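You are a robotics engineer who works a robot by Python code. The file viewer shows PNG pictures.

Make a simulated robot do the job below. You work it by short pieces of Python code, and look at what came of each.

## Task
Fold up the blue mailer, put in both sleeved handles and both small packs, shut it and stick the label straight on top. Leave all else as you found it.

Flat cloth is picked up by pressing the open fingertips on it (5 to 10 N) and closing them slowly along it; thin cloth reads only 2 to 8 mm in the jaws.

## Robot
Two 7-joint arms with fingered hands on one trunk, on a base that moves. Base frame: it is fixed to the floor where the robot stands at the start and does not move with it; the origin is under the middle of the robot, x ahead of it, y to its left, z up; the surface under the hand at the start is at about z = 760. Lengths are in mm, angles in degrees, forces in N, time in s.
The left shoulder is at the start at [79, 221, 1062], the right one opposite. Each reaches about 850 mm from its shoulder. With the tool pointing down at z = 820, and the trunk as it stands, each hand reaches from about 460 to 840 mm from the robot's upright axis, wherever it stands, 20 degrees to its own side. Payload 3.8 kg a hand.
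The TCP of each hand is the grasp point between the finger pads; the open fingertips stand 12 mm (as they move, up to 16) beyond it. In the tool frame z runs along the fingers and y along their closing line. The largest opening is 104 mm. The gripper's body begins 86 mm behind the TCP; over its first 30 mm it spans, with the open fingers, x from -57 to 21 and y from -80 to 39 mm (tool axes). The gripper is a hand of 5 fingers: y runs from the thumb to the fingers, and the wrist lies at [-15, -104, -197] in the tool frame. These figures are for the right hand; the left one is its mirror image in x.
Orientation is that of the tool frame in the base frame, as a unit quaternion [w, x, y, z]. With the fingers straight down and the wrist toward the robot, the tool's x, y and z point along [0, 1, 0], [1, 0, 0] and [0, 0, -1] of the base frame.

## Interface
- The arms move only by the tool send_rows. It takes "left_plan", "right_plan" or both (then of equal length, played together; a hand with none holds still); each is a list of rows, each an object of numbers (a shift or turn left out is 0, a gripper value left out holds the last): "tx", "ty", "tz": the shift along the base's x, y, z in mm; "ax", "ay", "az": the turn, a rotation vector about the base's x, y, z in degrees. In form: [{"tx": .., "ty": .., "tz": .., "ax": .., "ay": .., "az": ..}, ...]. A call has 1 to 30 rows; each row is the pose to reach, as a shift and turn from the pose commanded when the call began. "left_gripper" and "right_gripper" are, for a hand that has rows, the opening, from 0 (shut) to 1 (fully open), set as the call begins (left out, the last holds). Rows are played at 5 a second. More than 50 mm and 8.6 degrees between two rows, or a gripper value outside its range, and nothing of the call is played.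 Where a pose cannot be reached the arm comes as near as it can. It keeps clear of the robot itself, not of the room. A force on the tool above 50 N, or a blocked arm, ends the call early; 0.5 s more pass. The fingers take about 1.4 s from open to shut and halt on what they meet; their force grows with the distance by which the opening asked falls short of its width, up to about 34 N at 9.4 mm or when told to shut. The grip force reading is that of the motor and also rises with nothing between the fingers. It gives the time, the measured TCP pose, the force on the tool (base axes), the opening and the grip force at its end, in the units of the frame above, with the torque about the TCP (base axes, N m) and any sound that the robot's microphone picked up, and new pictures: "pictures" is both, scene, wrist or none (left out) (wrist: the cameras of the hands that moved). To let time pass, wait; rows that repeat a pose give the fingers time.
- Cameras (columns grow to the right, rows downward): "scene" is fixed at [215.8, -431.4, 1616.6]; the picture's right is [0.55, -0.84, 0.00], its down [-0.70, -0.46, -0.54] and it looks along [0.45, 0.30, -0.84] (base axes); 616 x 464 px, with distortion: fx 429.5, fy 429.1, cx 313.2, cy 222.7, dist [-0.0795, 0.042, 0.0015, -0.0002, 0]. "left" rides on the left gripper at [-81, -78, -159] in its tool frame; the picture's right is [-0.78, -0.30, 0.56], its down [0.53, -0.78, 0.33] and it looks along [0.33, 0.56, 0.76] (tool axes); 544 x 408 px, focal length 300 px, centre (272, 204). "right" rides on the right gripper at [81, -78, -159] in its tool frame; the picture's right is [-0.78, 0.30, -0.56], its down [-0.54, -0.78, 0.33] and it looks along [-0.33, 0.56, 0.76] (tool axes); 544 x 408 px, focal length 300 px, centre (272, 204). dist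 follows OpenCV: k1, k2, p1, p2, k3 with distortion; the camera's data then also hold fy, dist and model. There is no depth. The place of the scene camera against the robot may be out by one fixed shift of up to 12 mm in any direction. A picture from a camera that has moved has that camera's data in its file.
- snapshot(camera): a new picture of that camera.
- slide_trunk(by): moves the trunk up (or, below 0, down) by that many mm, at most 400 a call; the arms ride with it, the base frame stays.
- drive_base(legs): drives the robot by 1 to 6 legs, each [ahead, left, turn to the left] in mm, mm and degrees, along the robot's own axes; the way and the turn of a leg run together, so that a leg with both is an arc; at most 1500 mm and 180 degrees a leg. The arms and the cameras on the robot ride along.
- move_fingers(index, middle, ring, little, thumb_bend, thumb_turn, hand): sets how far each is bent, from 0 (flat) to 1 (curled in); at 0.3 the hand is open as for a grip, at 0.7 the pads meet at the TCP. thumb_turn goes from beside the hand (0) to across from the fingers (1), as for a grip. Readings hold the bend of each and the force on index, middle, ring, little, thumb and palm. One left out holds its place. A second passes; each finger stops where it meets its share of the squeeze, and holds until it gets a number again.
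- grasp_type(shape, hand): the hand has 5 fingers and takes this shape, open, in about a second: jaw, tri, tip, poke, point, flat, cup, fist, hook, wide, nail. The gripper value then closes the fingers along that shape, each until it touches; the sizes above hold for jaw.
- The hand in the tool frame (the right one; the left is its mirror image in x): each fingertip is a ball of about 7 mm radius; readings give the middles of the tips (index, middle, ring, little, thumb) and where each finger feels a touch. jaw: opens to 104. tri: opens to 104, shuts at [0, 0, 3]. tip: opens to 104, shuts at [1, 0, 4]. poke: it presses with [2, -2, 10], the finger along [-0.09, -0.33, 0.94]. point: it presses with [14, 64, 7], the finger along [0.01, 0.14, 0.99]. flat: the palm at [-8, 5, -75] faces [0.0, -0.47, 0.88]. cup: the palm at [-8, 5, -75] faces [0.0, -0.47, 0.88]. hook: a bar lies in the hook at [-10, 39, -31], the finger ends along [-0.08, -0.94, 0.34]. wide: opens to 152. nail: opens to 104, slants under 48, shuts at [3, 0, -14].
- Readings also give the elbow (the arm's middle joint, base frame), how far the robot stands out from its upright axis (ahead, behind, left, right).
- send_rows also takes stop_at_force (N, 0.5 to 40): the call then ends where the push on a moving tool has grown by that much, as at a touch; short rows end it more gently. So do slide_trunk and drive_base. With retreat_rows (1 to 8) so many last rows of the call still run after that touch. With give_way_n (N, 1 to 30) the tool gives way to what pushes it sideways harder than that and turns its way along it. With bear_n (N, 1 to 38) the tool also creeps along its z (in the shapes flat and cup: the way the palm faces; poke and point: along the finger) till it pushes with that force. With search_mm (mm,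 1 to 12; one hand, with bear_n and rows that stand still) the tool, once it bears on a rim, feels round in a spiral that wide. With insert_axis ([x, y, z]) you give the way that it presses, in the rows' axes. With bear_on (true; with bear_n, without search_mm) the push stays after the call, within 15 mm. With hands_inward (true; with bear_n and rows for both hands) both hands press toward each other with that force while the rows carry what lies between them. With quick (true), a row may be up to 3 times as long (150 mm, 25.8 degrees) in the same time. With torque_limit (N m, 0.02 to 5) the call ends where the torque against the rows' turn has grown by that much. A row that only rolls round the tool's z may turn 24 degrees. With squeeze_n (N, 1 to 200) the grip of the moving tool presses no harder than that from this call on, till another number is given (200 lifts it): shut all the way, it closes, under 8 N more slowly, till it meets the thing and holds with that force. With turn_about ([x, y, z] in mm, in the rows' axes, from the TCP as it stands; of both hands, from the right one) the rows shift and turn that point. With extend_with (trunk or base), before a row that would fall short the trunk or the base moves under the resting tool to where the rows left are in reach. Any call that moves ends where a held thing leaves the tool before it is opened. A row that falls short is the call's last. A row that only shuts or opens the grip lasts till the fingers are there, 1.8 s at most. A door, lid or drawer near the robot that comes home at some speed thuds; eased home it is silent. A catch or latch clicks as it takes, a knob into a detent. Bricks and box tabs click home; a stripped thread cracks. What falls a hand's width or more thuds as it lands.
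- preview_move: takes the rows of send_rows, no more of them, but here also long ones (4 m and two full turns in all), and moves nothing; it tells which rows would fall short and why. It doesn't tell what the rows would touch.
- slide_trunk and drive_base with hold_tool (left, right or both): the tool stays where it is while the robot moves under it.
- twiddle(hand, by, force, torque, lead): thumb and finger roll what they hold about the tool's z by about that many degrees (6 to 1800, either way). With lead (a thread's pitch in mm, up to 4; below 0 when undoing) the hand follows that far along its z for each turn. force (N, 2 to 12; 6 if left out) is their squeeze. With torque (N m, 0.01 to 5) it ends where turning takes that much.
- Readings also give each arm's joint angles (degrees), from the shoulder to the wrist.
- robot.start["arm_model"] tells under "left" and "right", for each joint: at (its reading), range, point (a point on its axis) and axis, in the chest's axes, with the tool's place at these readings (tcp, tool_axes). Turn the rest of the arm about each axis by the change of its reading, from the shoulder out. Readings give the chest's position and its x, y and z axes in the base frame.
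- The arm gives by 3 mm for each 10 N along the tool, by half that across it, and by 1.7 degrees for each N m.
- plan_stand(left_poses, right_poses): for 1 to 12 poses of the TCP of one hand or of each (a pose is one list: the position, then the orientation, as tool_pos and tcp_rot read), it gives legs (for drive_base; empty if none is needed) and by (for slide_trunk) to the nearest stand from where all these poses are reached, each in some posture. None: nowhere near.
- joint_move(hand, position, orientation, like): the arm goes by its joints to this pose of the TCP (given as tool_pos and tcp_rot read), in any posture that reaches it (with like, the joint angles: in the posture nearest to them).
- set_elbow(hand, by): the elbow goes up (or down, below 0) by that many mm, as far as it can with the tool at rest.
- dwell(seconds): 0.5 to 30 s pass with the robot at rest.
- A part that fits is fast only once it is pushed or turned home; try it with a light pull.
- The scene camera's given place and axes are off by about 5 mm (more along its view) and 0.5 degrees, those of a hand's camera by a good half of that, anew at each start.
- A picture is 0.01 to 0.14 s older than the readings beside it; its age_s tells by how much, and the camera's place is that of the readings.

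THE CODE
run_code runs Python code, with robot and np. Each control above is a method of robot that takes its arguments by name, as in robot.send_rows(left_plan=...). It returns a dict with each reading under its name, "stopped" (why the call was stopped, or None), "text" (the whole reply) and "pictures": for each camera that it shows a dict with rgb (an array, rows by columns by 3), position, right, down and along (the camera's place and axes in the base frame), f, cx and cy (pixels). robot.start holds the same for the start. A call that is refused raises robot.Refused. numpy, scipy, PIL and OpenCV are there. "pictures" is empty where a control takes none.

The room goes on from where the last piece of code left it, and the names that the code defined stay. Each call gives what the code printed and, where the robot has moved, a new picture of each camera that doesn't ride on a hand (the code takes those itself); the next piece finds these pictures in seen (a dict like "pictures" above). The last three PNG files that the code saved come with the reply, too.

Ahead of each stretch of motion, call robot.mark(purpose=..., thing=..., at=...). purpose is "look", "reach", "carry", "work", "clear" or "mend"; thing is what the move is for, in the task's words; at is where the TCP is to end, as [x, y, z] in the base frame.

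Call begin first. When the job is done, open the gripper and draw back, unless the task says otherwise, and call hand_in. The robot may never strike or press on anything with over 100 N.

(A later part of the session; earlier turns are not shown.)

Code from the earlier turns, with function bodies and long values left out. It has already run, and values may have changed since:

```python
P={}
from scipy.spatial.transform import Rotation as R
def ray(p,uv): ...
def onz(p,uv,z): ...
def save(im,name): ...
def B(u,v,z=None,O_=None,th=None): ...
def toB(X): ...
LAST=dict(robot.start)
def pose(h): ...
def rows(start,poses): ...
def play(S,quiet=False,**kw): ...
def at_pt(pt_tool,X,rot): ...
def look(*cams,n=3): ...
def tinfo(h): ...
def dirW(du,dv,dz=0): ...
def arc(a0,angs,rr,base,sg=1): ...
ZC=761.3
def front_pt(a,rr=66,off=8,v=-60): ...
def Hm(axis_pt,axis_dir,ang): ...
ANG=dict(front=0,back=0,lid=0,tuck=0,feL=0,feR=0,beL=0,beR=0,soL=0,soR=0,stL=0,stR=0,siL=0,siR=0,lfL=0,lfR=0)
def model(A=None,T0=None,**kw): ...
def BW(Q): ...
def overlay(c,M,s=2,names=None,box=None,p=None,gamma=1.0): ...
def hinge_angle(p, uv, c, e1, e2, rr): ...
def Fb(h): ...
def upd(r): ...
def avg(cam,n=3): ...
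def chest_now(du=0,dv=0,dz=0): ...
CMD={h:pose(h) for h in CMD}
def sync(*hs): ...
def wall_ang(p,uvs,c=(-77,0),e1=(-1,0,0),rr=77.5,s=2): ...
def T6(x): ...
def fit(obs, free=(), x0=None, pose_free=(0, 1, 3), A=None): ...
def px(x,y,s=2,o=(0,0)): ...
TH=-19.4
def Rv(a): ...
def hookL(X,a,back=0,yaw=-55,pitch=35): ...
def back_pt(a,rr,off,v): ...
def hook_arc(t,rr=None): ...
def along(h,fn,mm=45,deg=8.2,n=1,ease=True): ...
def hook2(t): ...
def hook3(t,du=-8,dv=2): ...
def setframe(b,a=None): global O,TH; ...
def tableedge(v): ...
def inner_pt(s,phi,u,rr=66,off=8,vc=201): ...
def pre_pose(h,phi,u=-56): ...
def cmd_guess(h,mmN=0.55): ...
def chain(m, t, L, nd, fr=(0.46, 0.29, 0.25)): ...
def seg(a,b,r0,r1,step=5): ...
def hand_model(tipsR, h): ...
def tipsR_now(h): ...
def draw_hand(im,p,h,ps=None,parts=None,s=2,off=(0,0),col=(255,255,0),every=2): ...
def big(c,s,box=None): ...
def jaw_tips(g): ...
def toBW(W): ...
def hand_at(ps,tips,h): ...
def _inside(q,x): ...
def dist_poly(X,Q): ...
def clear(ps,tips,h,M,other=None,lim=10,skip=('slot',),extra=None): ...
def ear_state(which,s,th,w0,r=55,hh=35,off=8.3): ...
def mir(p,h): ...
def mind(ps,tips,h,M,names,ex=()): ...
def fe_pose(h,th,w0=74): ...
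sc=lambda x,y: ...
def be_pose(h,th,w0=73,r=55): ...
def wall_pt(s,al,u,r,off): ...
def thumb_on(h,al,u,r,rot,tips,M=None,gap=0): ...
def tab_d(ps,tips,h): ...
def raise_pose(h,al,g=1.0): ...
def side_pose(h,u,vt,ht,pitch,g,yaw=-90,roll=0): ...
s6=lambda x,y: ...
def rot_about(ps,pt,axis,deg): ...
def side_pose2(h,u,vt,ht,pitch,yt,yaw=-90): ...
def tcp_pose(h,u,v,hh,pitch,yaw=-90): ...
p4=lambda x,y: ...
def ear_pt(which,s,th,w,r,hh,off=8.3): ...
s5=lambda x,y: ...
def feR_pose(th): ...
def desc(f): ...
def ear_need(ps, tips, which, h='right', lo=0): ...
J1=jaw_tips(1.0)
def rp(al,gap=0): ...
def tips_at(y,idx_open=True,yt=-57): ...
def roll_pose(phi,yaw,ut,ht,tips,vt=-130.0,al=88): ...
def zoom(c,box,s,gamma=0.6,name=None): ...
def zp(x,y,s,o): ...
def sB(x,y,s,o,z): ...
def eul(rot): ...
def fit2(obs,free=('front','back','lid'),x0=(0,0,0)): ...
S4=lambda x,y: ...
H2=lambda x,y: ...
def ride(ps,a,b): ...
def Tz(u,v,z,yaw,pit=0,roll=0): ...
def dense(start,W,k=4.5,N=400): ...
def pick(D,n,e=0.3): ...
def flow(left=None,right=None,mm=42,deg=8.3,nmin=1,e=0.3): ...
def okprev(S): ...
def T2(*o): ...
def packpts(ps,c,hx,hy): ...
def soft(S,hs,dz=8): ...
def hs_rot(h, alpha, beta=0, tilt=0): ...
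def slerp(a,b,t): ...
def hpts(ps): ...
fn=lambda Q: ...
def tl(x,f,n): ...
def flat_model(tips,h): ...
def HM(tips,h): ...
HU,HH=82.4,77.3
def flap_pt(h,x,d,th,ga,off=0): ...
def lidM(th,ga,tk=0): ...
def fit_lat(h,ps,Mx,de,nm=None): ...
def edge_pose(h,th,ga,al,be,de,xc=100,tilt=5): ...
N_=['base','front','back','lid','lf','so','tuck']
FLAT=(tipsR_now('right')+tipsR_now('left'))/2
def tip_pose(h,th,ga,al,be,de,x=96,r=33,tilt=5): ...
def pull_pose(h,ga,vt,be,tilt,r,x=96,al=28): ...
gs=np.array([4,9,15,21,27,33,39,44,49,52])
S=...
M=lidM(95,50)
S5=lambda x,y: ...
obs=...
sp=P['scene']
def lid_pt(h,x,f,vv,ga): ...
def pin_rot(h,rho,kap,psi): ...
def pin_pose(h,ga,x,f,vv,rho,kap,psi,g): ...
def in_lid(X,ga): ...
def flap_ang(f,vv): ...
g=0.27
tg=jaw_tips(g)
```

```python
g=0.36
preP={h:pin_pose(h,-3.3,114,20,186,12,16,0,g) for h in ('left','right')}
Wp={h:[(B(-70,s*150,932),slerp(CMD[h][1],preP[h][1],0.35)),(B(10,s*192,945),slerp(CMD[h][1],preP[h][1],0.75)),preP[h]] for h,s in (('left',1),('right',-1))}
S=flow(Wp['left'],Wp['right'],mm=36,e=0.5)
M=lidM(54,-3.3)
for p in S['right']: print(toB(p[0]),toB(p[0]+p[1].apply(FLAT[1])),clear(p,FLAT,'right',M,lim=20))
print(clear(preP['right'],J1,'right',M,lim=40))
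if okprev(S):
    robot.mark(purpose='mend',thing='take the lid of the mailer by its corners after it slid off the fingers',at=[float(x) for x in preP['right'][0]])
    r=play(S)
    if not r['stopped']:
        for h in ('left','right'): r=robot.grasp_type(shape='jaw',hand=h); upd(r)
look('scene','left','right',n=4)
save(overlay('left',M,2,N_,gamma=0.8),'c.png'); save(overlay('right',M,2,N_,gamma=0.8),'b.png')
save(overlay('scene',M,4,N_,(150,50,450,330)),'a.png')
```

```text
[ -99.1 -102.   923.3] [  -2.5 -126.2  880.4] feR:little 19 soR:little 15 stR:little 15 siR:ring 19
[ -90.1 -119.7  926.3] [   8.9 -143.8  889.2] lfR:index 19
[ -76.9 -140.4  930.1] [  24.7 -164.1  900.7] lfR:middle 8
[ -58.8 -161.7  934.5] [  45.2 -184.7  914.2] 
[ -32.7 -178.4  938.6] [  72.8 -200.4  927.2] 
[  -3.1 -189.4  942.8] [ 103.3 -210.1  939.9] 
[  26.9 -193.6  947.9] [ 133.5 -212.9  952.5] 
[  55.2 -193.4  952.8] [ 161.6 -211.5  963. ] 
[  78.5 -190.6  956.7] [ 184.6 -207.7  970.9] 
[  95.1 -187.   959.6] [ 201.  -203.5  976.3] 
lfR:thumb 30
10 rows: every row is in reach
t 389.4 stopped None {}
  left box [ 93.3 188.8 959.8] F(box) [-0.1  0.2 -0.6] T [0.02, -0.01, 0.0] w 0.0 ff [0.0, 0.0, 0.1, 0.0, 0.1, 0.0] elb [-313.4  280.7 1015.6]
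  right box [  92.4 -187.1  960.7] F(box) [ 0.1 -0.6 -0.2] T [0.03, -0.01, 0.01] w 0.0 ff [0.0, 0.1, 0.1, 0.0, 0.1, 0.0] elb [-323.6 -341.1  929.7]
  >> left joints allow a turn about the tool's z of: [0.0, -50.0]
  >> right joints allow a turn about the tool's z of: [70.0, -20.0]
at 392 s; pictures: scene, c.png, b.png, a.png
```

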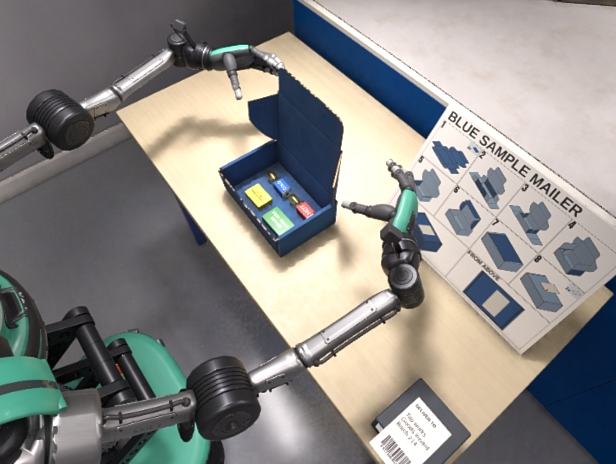

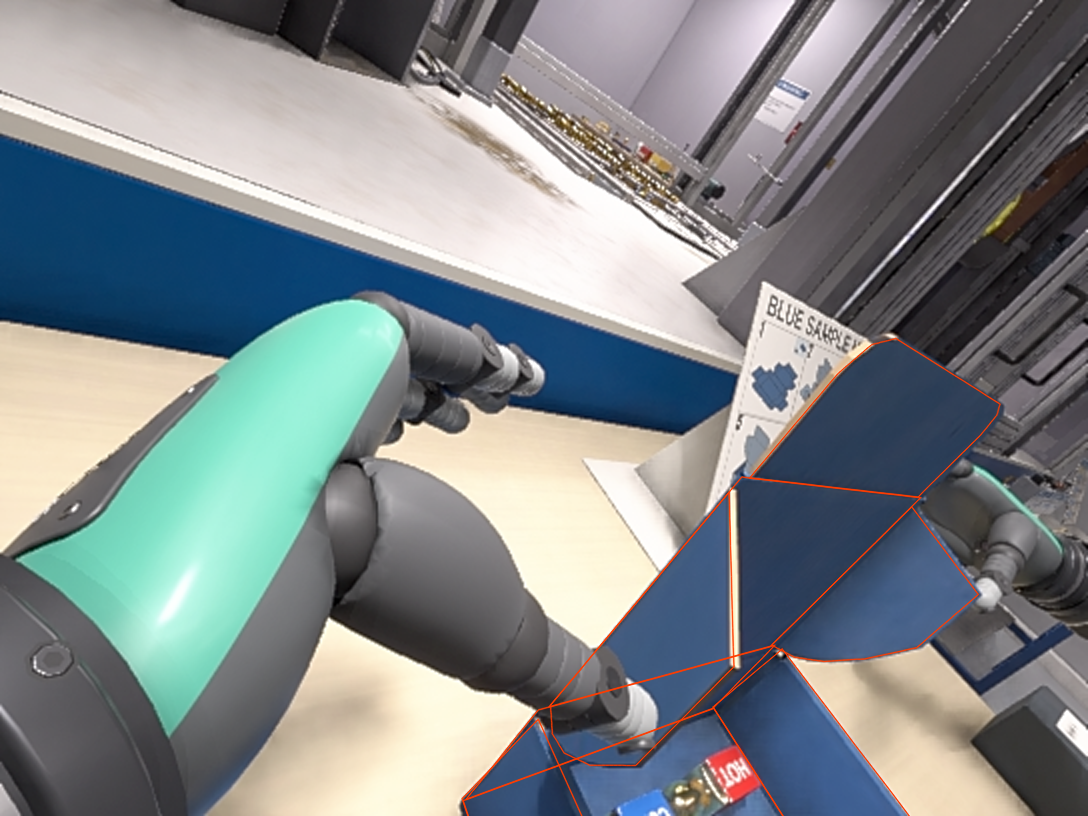

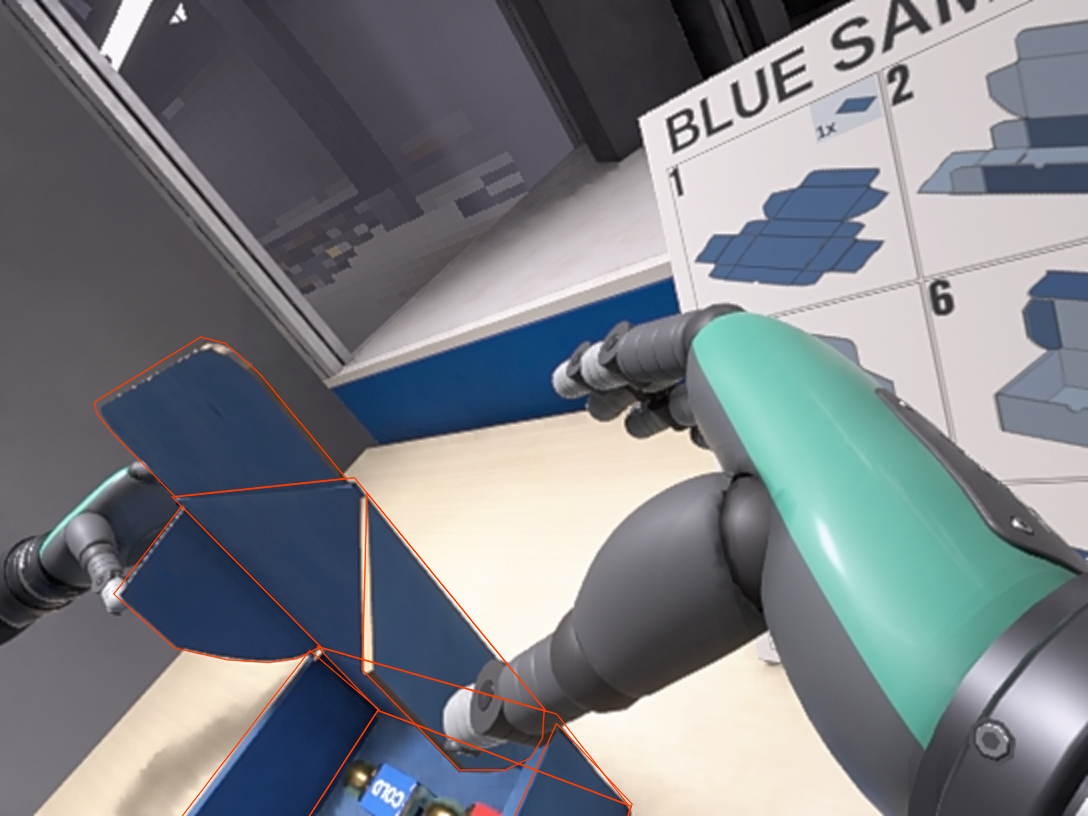

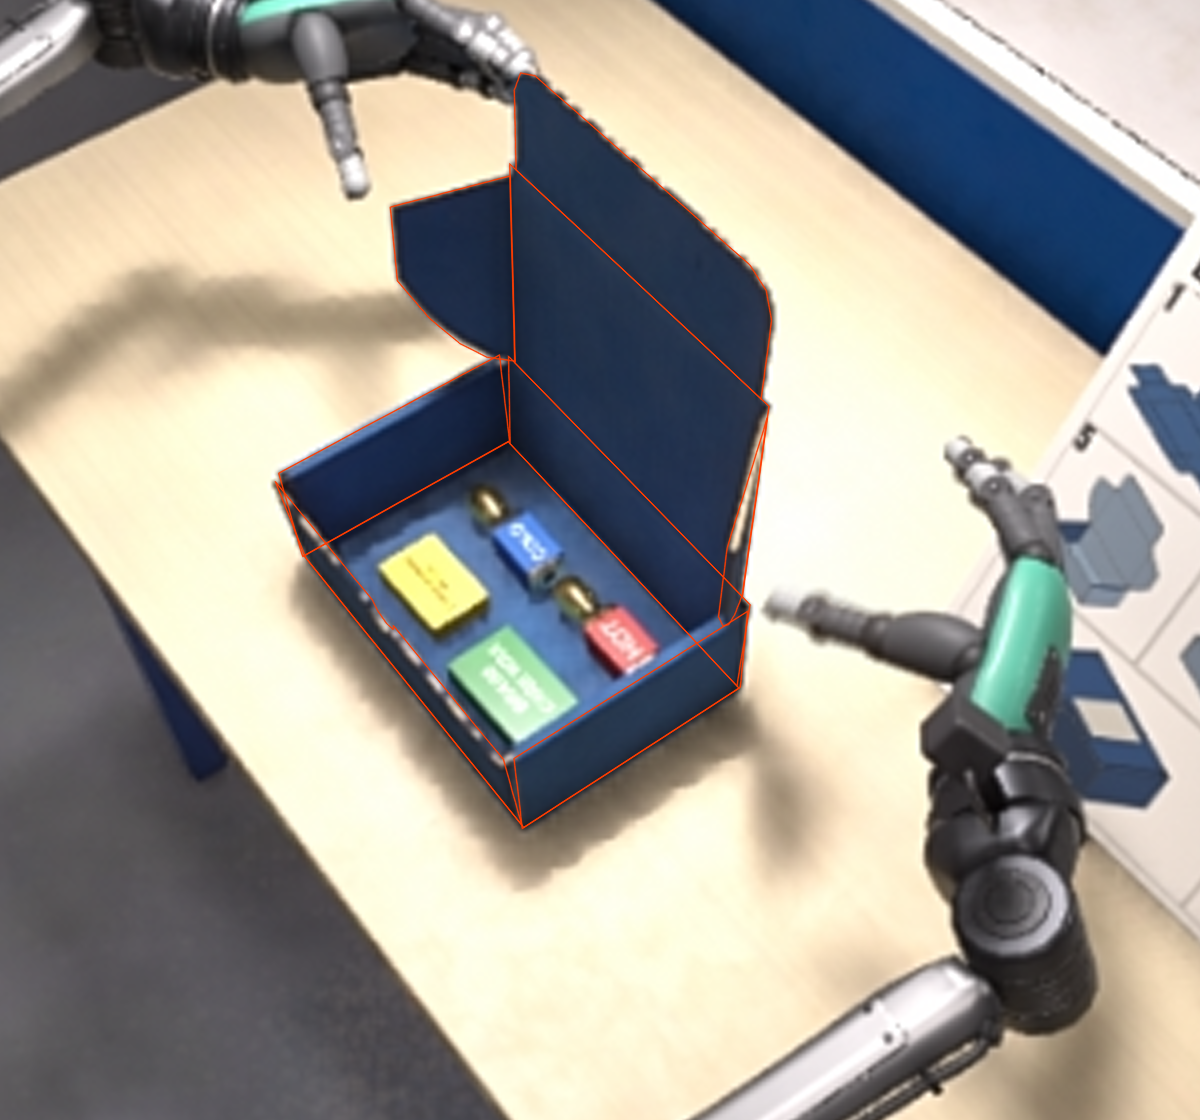

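```python
g=0.36; tg=jaw_tips(g)
fv=[(20,184),(20,180),(20,174),(20,166),(20,156),(20.5,146),(21.5,137),(26.5,130),(30.5,122),(33,113),(33,104)]
S={h:[pin_pose(h,-3.3,114,f,vv,12,16,0,g) for f,vv in fv] for h in ('left','right')}
print([np.round(in_lid(toB(p[0]+p[1].apply(tg[0])),-3.3)).tolist() for p in S['right'][-4:]])
if okprev(S):
    robot.mark(purpose='work',thing='fold the lid flaps of the mailer in and take the lid by its corners',at=[float(x) for x in S['right'][-1][0]])
    r=play(S,left_gripper=g,right_gripper=g,squeeze_n=12); tinfo('left'); tinfo('right')
look('scene','left','right',n=4)
M=lidM(116,-3.3)
save(overlay('left',M,2,N_,gamma=0.8),'c.png'); save(overlay('right',M,2,N_,gamma=0.8),'b.png')
save(overlay('scene',M,4,N_,(150,50,450,330)),'a.png')
```

```text
[[133.0, -23.0, 124.0], [133.0, -19.0, 116.0], [133.0, -16.0, 107.0], [133.0, -16.0, 98.0]]
11 rows: every row is in reach
t 396.6 stopped None {}
  left box [ 81.1 106.2 960.7] F(box) [0.3 1.9 0.4] T [0.03, 0.01, -0.05] w 37.6 ff [0.0, 0.1, 0.0, 0.0, 2.4, 0.0] elb [-341.   274.8  931.9]
  right box [  80.8 -108.2  961.1] F(box) [-0.1 -2.8 -0.1] T [0.02, 0.0, 0.08] w 38.7 ff [0.0, 0.0, 0.1, 0.0, 2.6, 0.0] elb [-337.2 -318.   902. ]
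  >> left joints allow a turn about the tool's z of: [20.0, -70.0]
  >> right joints allow a turn about the tool's z of: [90.0, -40.0]
    left index tip [104.4 100.  970.5] tool [-6.2 25.1  3.2] touch None
    left thumb tip [ 53.5 105.8 952.9] tool [  1.7 -28.5   2.6] touch (array([ 51.1,  96.7, 954. ]), 'rel', array([-2.4, -9. ,  1.1]))
    right index tip [ 105.2 -101.2  970. ] tool [ 5.1 26.   4.2] touch None
    right thumb tip [  55.1 -107.1  954.3] tool [ -0.7 -26.5   2.9] touch (array([ 52. , -98.9, 954.3]), 'rel', array([-3. ,  8.2,  0. ]))
at 397 s; pictures: scene, c.png, b.png, a.png
```

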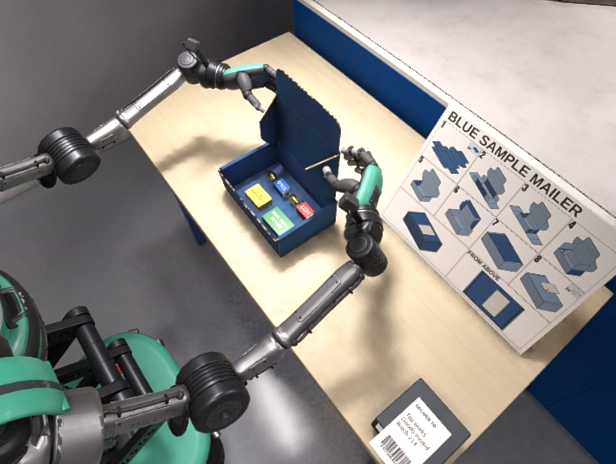

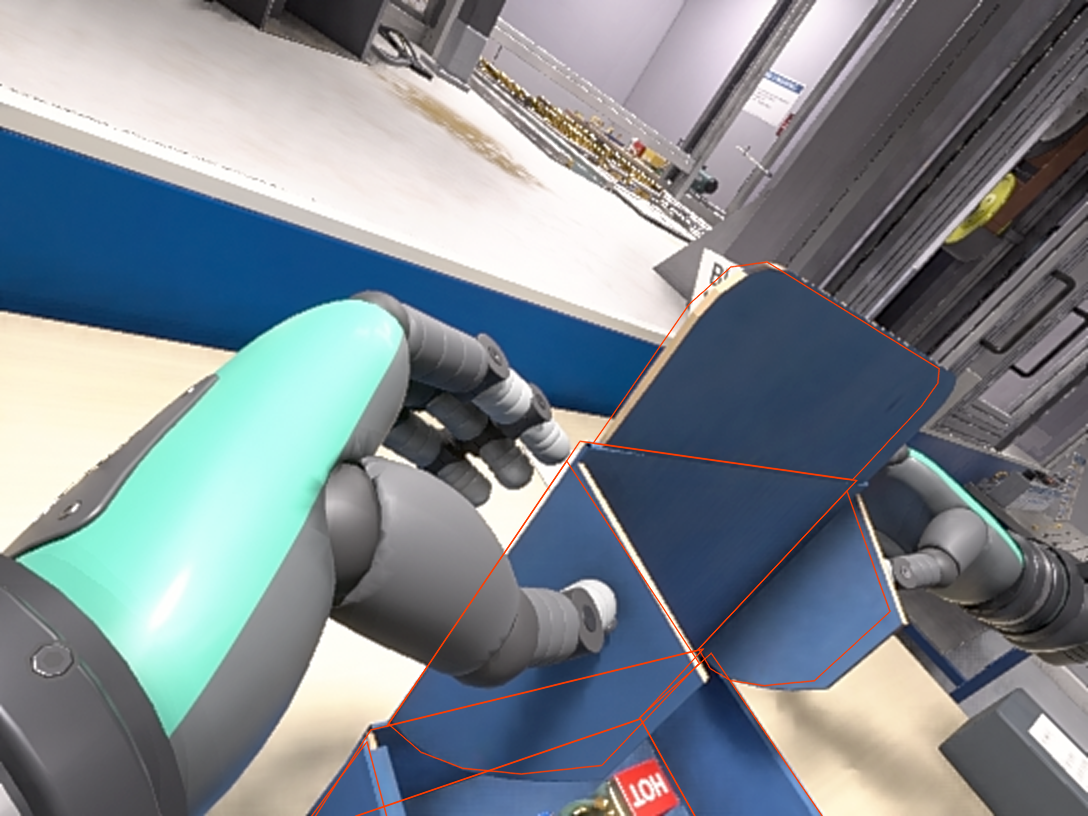

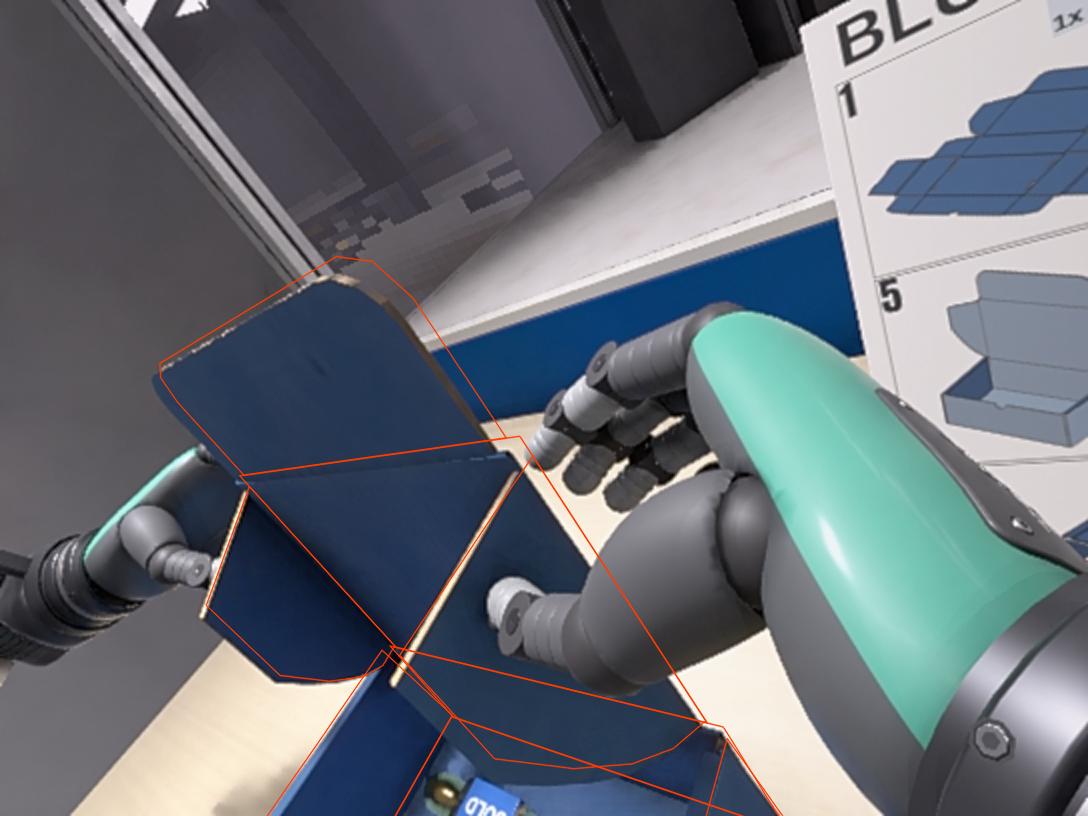

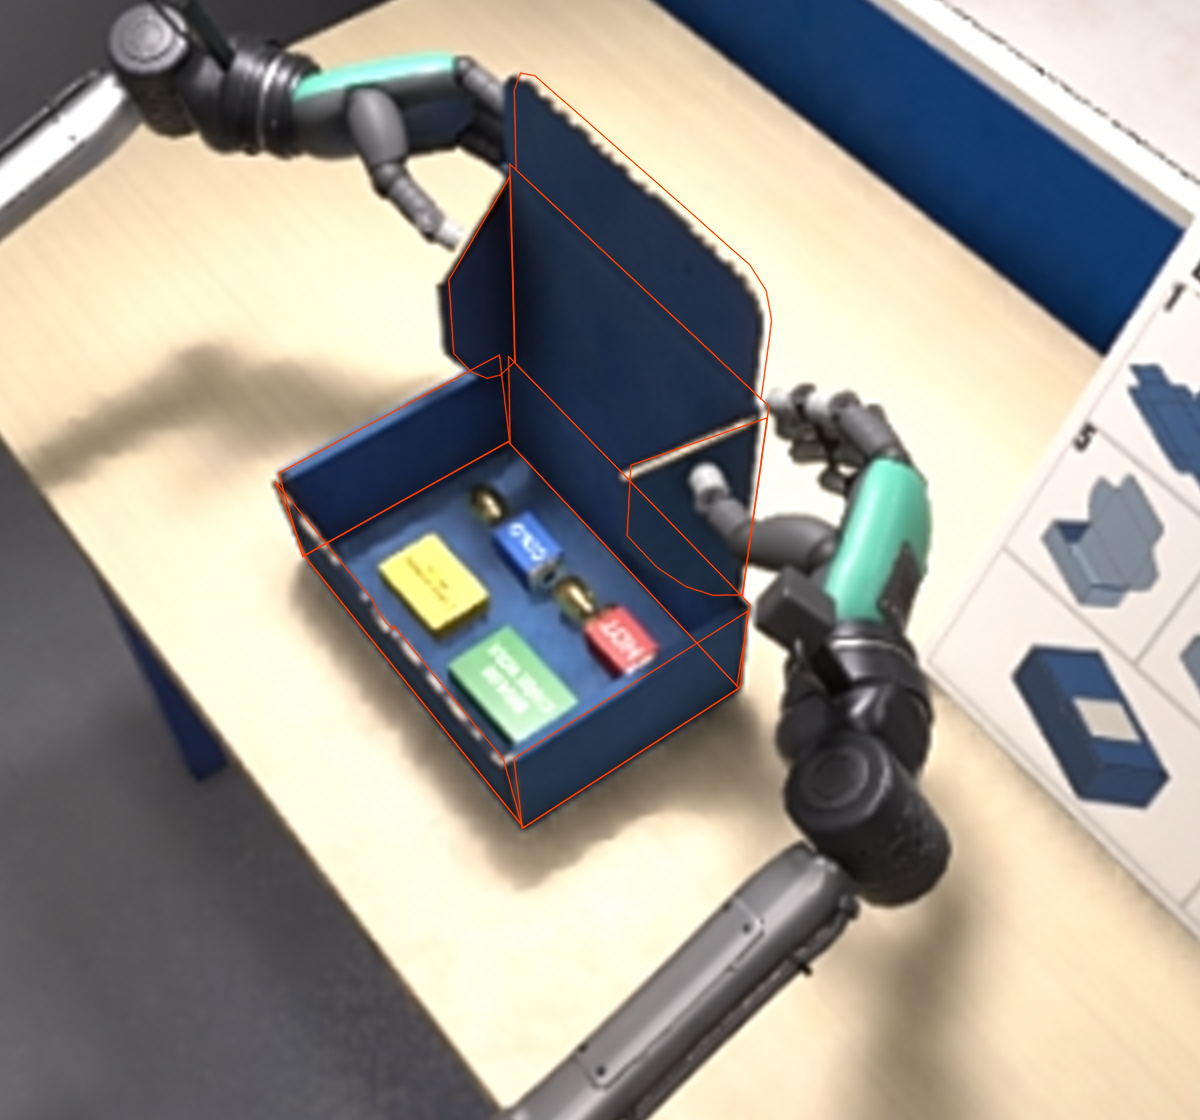

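```python
st=[(-2,114,38,102.5,13,16),(1,113,43,101.5,15,16),(6,112,45,101,18,16.5),(12,111,45,101,21.5,17),(18,110,45,101,25,17.5),(24,109,45,101,28.5,18)]
S={h:[pin_pose(h,ga,x,f,vv,rho,kap,0,g) for ga,x,f,vv,rho,kap in st] for h in ('left','right')}
for s_,p in zip(st,S['right']): print(s_[0],[np.round(in_lid(toB(p[0]+p[1].apply(tg[i])),s_[0])).tolist() for i in range(3)])
if okprev(S):
    robot.mark(purpose='work',thing='lower the lid of the mailer with its flaps inside',at=[float(x) for x in S['right'][-1][0]])
    r=play(S); tinfo('left'); tinfo('right')
look('scene','left','right',n=4)
M=lidM(110,22)
save(overlay('left',M,2,N_,gamma=0.8),'c.png'); save(overlay('right',M,2,N_,gamma=0.8),'b.png')
save(overlay('scene',M,4,N_,(150,50,450,330)),'a.png')
```

```text
-2 [[132.0, -11.0, 97.0], [117.0, -16.0, 101.0], [103.0, -21.0, 109.0]]
1 [[130.0, -6.0, 95.0], [115.0, -11.0, 99.0], [101.0, -15.0, 108.0]]
6 [[128.0, -5.0, 94.0], [112.0, -9.0, 98.0], [97.0, -13.0, 106.0]]
12 [[124.0, -5.0, 93.0], [108.0, -8.0, 97.0], [94.0, -12.0, 105.0]]
18 [[121.0, -6.0, 92.0], [105.0, -8.0, 96.0], [90.0, -12.0, 104.0]]
24 [[117.0, -6.0, 91.0], [101.0, -8.0, 95.0], [87.0, -11.0, 103.0]]
6 rows: every row is in reach
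t 398.4 stopped None {}
  left box [ 19.9 102.7 933.4] F(box) [0.5 1.1 0.6] T [-0.02, 0.03, -0.02] w 34.6 ff [1.8, 0.0, 0.0, 0.0, 1.5, 0.0] elb [-387.4  281.9  872.2]
  right box [  18.6 -101.5  934.4] F(box) [-0.2 -1.6  2.1] T [0.0, 0.01, 0.02] w 37.7 ff [1.5, 0.1, 0.0, 0.1, 1.8, 0.0] elb [-385.7 -317.7  850.8]
  >> left joints allow a turn about the tool's z of: [40.0, -130.0]
  >> right joints allow a turn about the tool's z of: [140.0, -50.0]
    left index tip [ 40.4  93.3 949.7] tool [-6.7 26.7  3.9] touch (array([ 34.4,  93.1, 947.8]), 'rel', array([-6. , -0.2, -1.9]))
    left thumb tip [ -3.7 102.7 919.8] tool [  0.3 -26.9   4.2] touch (array([ -2.6,  96.6, 921.5]), 'rel', array([ 1.1, -6.1,  1.6]))
    right index tip [ 39.  -92.4 950.8] tool [ 6.4 26.7  3.6] touch (array([ 34. , -92.9, 947.7]), 'rel', array([-5. , -0.5, -3.1]))
    right thumb tip [  -5.1 -103.4  920.4] tool [ -0.9 -27.5   2.5] touch (array([ -7.5, -94.6, 919.7]), 'rel', array([-2.4,  8.8, -0.7]))
at 398 s; pictures: scene, c.png, b.png, a.png
```

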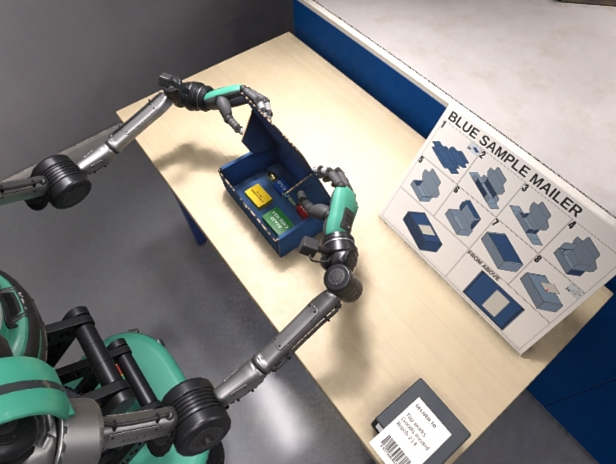

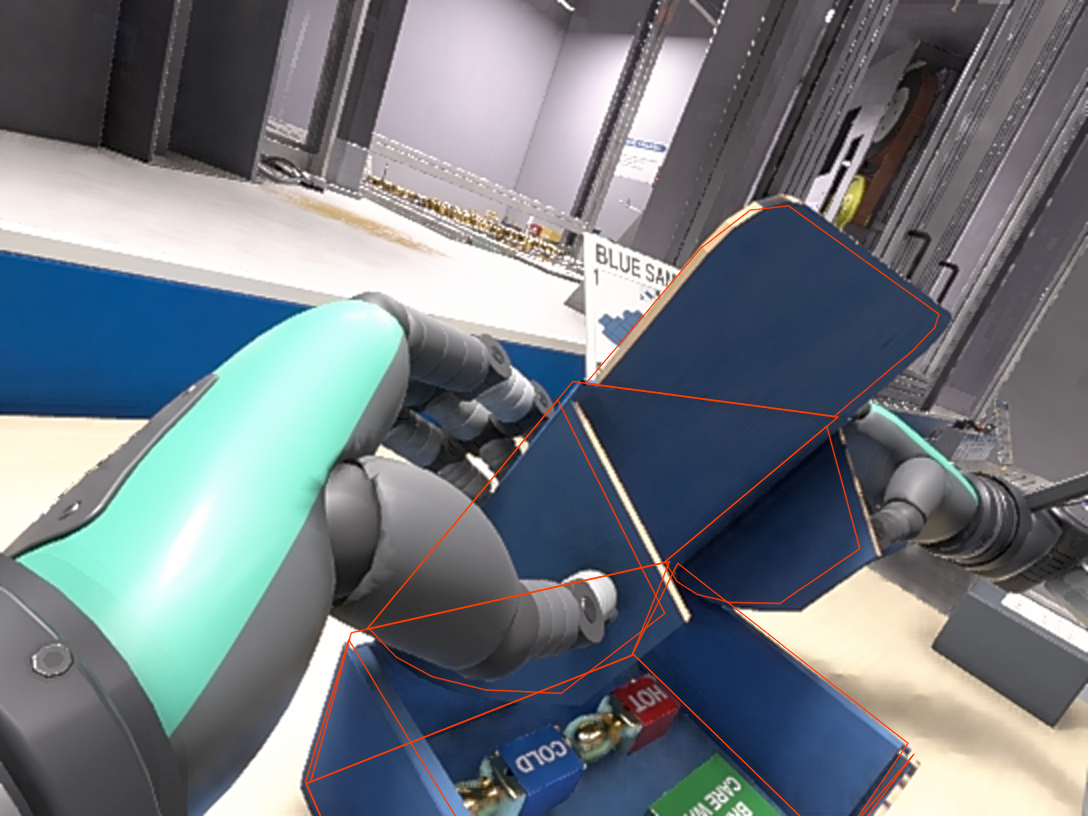

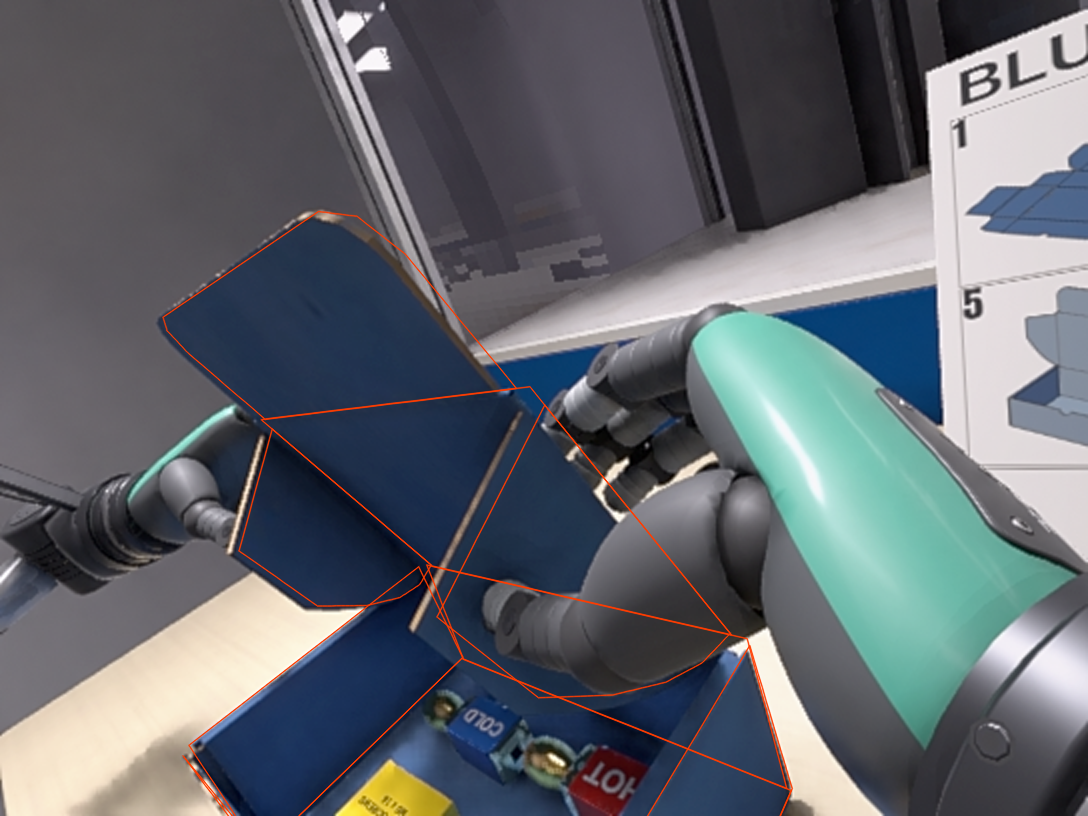

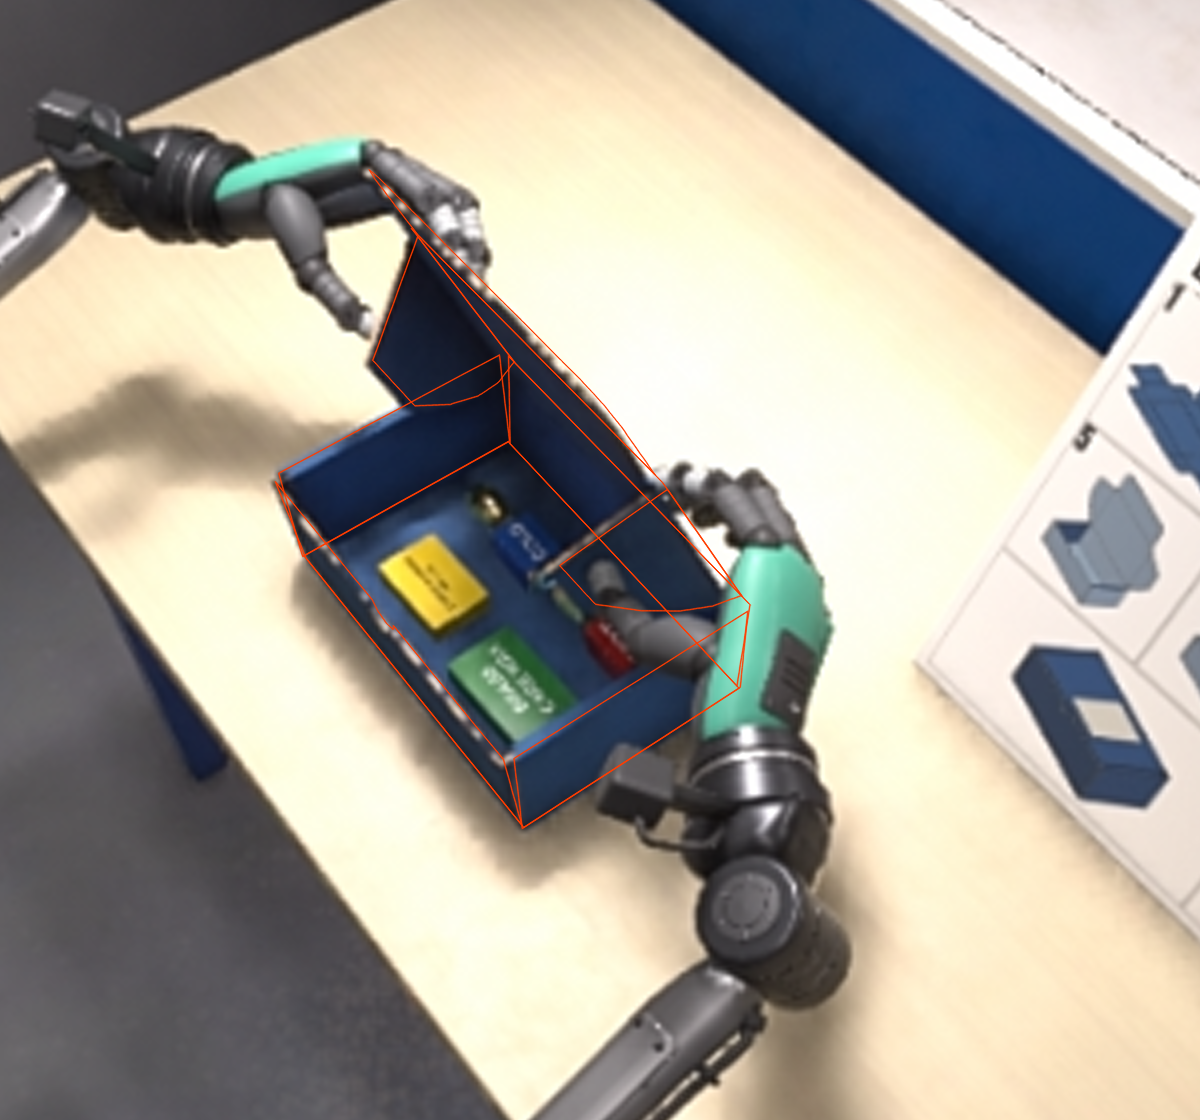

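```python
st=[(29,109,45,32,18.5),(35,109,45,37,19),(41,109,45,42,19.5),(45,109,45,45.5,20)]
S={'left':[pin_pose('left',ga,x+k*1.0,f,101-3*(k+1),rho,kap,0,g) for k,(ga,x,f,rho,kap) in enumerate(st)],
   'right':[pin_pose('right',ga,x,f,101+0.7*k,rho,kap,0,g) for k,(ga,x,f,rho,kap) in enumerate(st)]}
for h in S: print([np.round(in_lid(toB(S[h][-1][0]+S[h][-1][1].apply(mir(tg[i],h))),45)).tolist() for i in range(5)],clear(S[h][-1],tg,h,lidM(118,44),lim=14))
if okprev(S):
    robot.mark(purpose='work',thing='lower the lid of the mailer with its flaps inside',at=[float(x) for x in S['left'][-1][0]])
    r=play(S); tinfo('left'); tinfo('right')
look('scene','left','right',n=4)
M=lidM(112,44)
save(overlay('left',M,2,N_,gamma=0.8),'c.png'); save(overlay('right',M,2,N_,gamma=0.8),'b.png')
save(overlay('scene',M,4,N_,(150,50,450,330)),'a.png')
```

```text
[[116.0, -5.0, 74.0], [100.0, -6.0, 78.0], [85.0, -9.0, 85.0], [74.0, -13.0, 102.0], [112.0, 45.0, 89.0]] lid:index -5 lfL:thumb -6
[[113.0, -5.0, 88.0], [97.0, -6.0, 92.0], [82.0, -9.0, 99.0], [71.0, -13.0, 116.0], [109.0, 45.0, 103.0]] lid:index -5 lfR:little 5
4 rows: every row is in reach
t 399.7 stopped None {}
  left box [-10.   88.6 903.9] F(box) [1.3 2.  1.2] T [-0.02, 0.01, -0.01] w 36.9 ff [2.2, 0.0, 0.0, 0.0, 1.3, 0.0] elb [-398.6  263.8  854.4]
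  right box [  -9.1 -100.4  903.3] F(box) [-1.5 -2.1  0.3] T [0.0, 0.01, -0.02] w 38.2 ff [1.4, 0.0, 0.0, 0.0, 1.8, 0.1] elb [-397.2 -308.4  835.5]
  >> left joints allow a turn about the tool's z of: [30.0, -160.0]
  >> right joints allow a turn about the tool's z of: [170.0, -40.0]
    left index tip [  3.6  76.8 922.6] tool [-5.7 24.9  4.7] touch (array([ -0.5,  77.7, 919.3]), 'rel', array([-4.1,  0.9, -3.3]))
    left thumb tip [-28.2  92.2 883.6] tool [  1.5 -27.2   3.5] touch (array([-26.1,  87.4, 887. ]), 'rel', array([ 2.1, -4.8,  3.4]))
    right index tip [  4.1 -89.  922.4] tool [ 5.9 24.8  4.2] touch (array([  0.1, -89.1, 919. ]), 'rel', array([-3.9, -0. , -3.3]))
    right thumb tip [ -28.1 -104.5  883.4] tool [ -0.6 -27.6   3. ] touch (array([-27.6, -97.4, 884.1]), 'rel', array([0.5, 7.1, 0.7]))
at 400 s; pictures: scene, c.png, b.png, a.png
```

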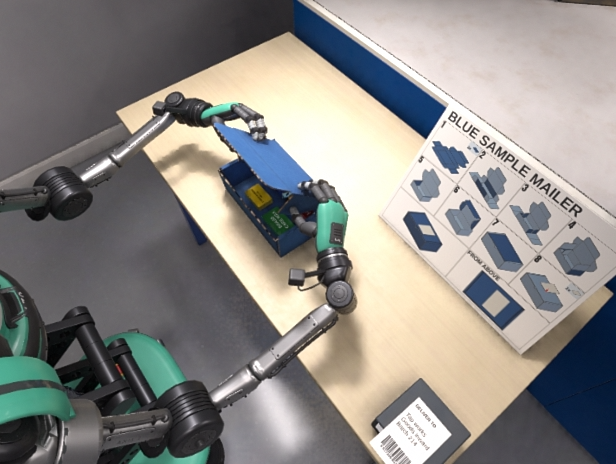

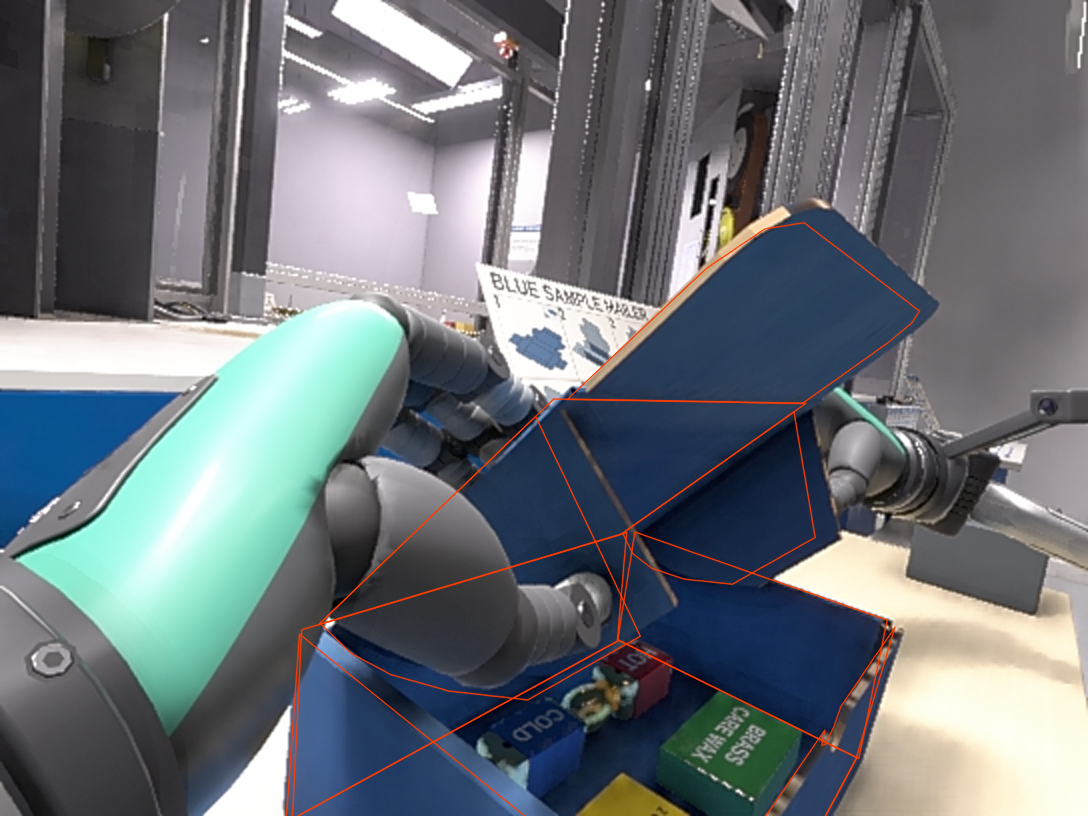

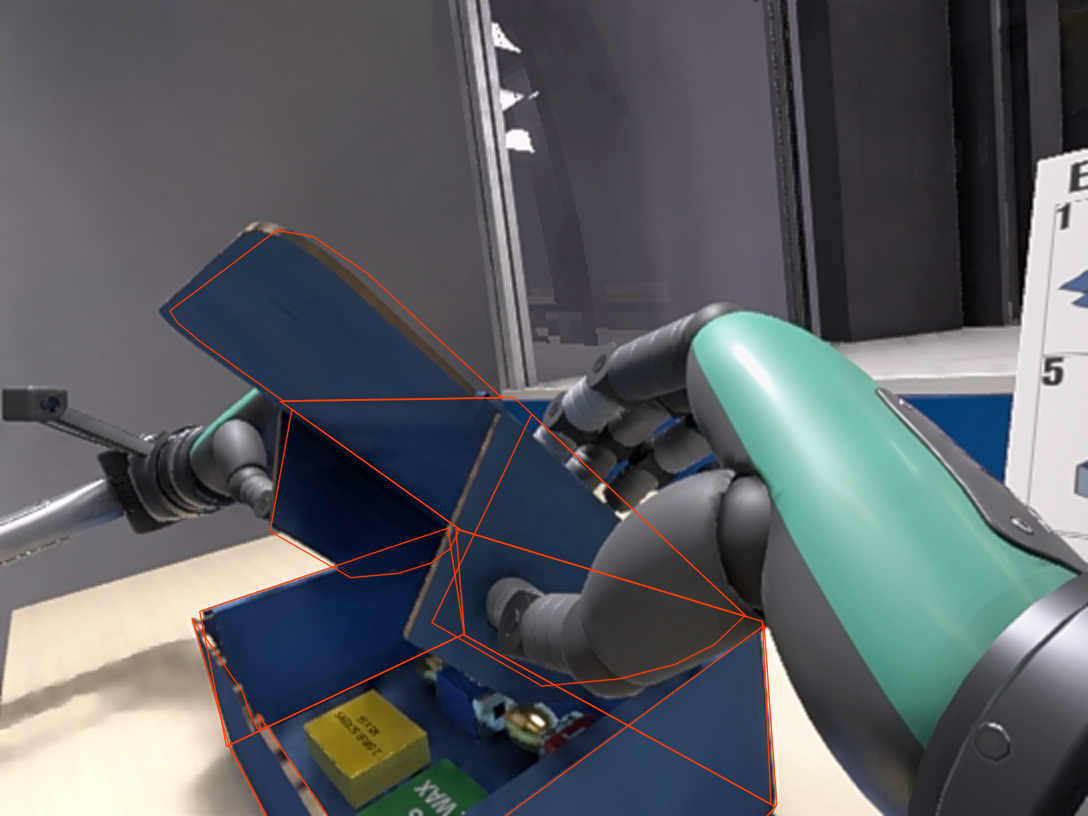

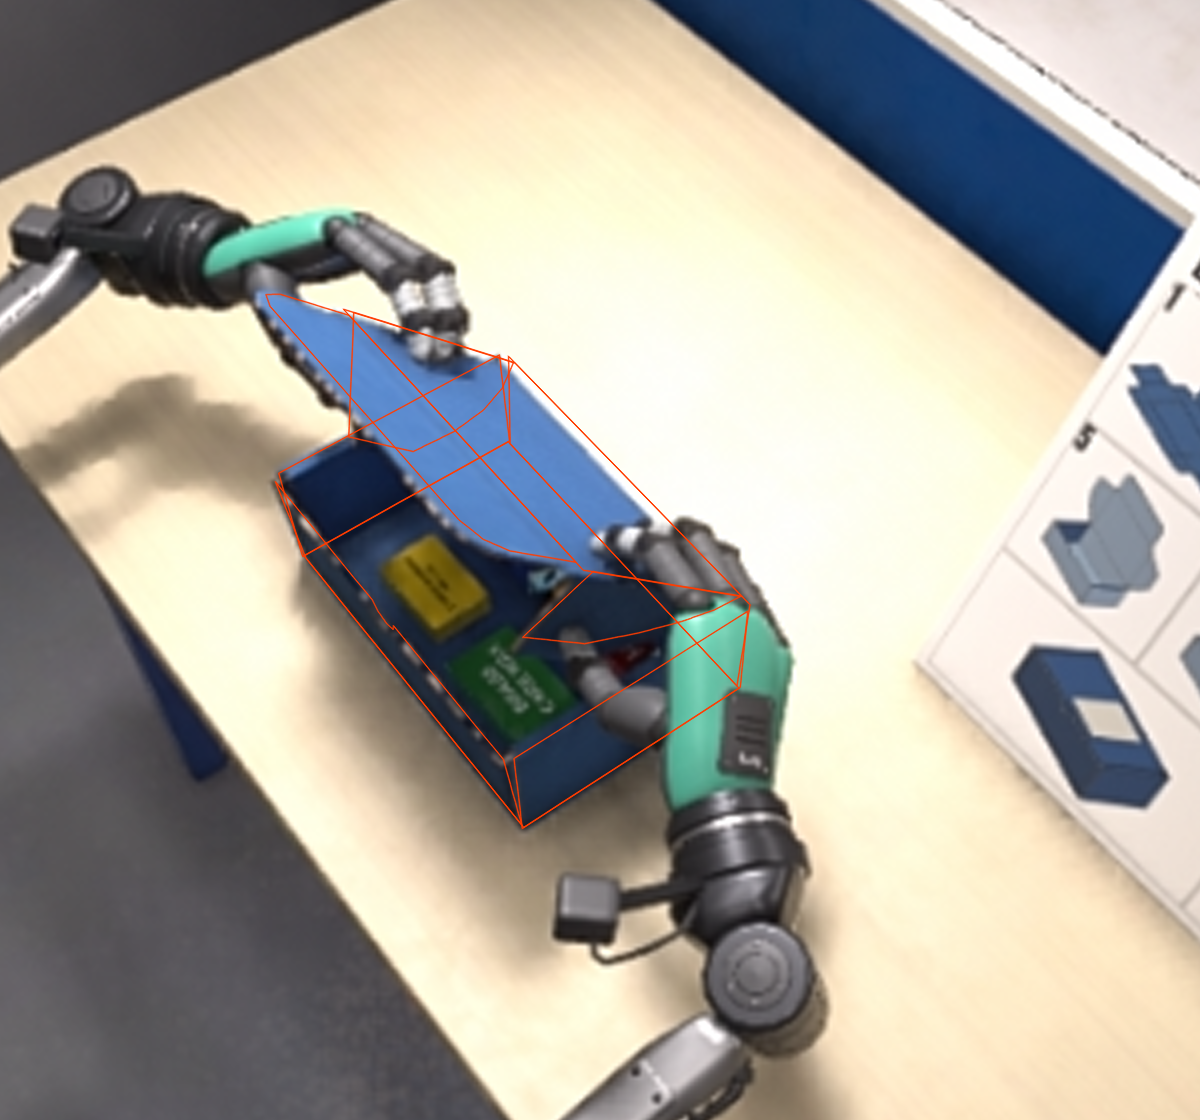

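```python
ef=dirW(-np.cos(np.radians(45)),0,-np.sin(np.radians(45)))
c0=CMD['left']
rr=[(c0[0]-ef*d_,c0[1]) for d_ in (3,8,12,13,13,13)]
robot.mark(purpose='work',thing='hold the lid of the mailer by its corner',at=[float(x) for x in rr[-1][0]])
r=play({'left':rr},left_gripper=0,squeeze_n=12); tinfo('left'); tinfo('right')
print([np.round(in_lid(toB(pose('left')[0]+pose('left')[1].apply(t_)),45)).tolist() for t_ in LAST['left_fingertips']],LAST['left_fingertips'])
look('scene','left','right',n=4)
M=model(ANG,lfL=160,lfR=108,lid=48)
save(overlay('left',M,2,N_,gamma=0.7),'c.png'); save(overlay('right',M,2,N_,gamma=0.7),'b.png')
save(overlay('scene',M,5,N_,(180,90,400,290)),'a.png')
```

```text
t 401.5 stopped None {}
  left box [ -0.5  86.2 913.7] F(box) [-1.2  1.4 -1.3] T [0.02, 0.03, 0.0] w 23.7 ff [1.2, 0.0, 0.0, 0.0, 2.5, 0.0] elb [-390.9  264.   862.1]
  right box [  -9.1 -100.8  907.3] F(box) [ 2.3 -0.7  3.5] T [0.05, 0.01, -0.01] w 36.3 ff [2.8, 0.5, 0.0, 0.1, 1.3, 0.0] elb [-395.3 -313.3  833.2]
  >> left joints allow a turn about the tool's z of: [30.0, -160.0]
    left index tip [  7.9  77.  928.6] tool [-6.2 18.1  3.6] touch (array([  4.7,  77. , 924.4]), 'rel', array([-3.3,  0. , -4.2]))
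    left thumb tip [-14.1  87.8 900.5] tool [ -0.5 -18.8   3.1] touch (array([-10.3,  84.3, 902.5]), 'rel', array([ 3.8, -3.5,  2. ]))
    right index tip [  4.9 -89.1 928.1] tool [ 6.6 26.6  3.9] touch (array([  1.2, -89.7, 923.5]), 'rel', array([-3.6, -0.6, -4.6]))
    right middle tip [ 17.2 -93.2 916.6] tool [-10.8  26.6   4. ] touch (array([ 11.8, -92.6, 912.6]), 'rel', array([-5.5,  0.6, -4. ]))
    right thumb tip [ -28.4 -104.2  887.4] tool [ -0.2 -27.7   3.5] touch (array([-25.8, -98. , 890.2]), 'rel', array([2.7, 6.2, 2.7]))
[[116.0, -11.0, 77.0], [101.0, -12.0, 81.0], [84.0, -10.0, 90.0], [74.0, -15.0, 103.0], [112.0, 24.0, 88.0]] [[-6.2, 18.1, 3.6], [10.1, 18.1, 3.5], [27.8, 14.7, -0.2], [41.3, 16.6, -11.8], [-0.5, -18.8, 3.1]]
at 402 s; pictures: scene, c.png, b.png, a.png
```

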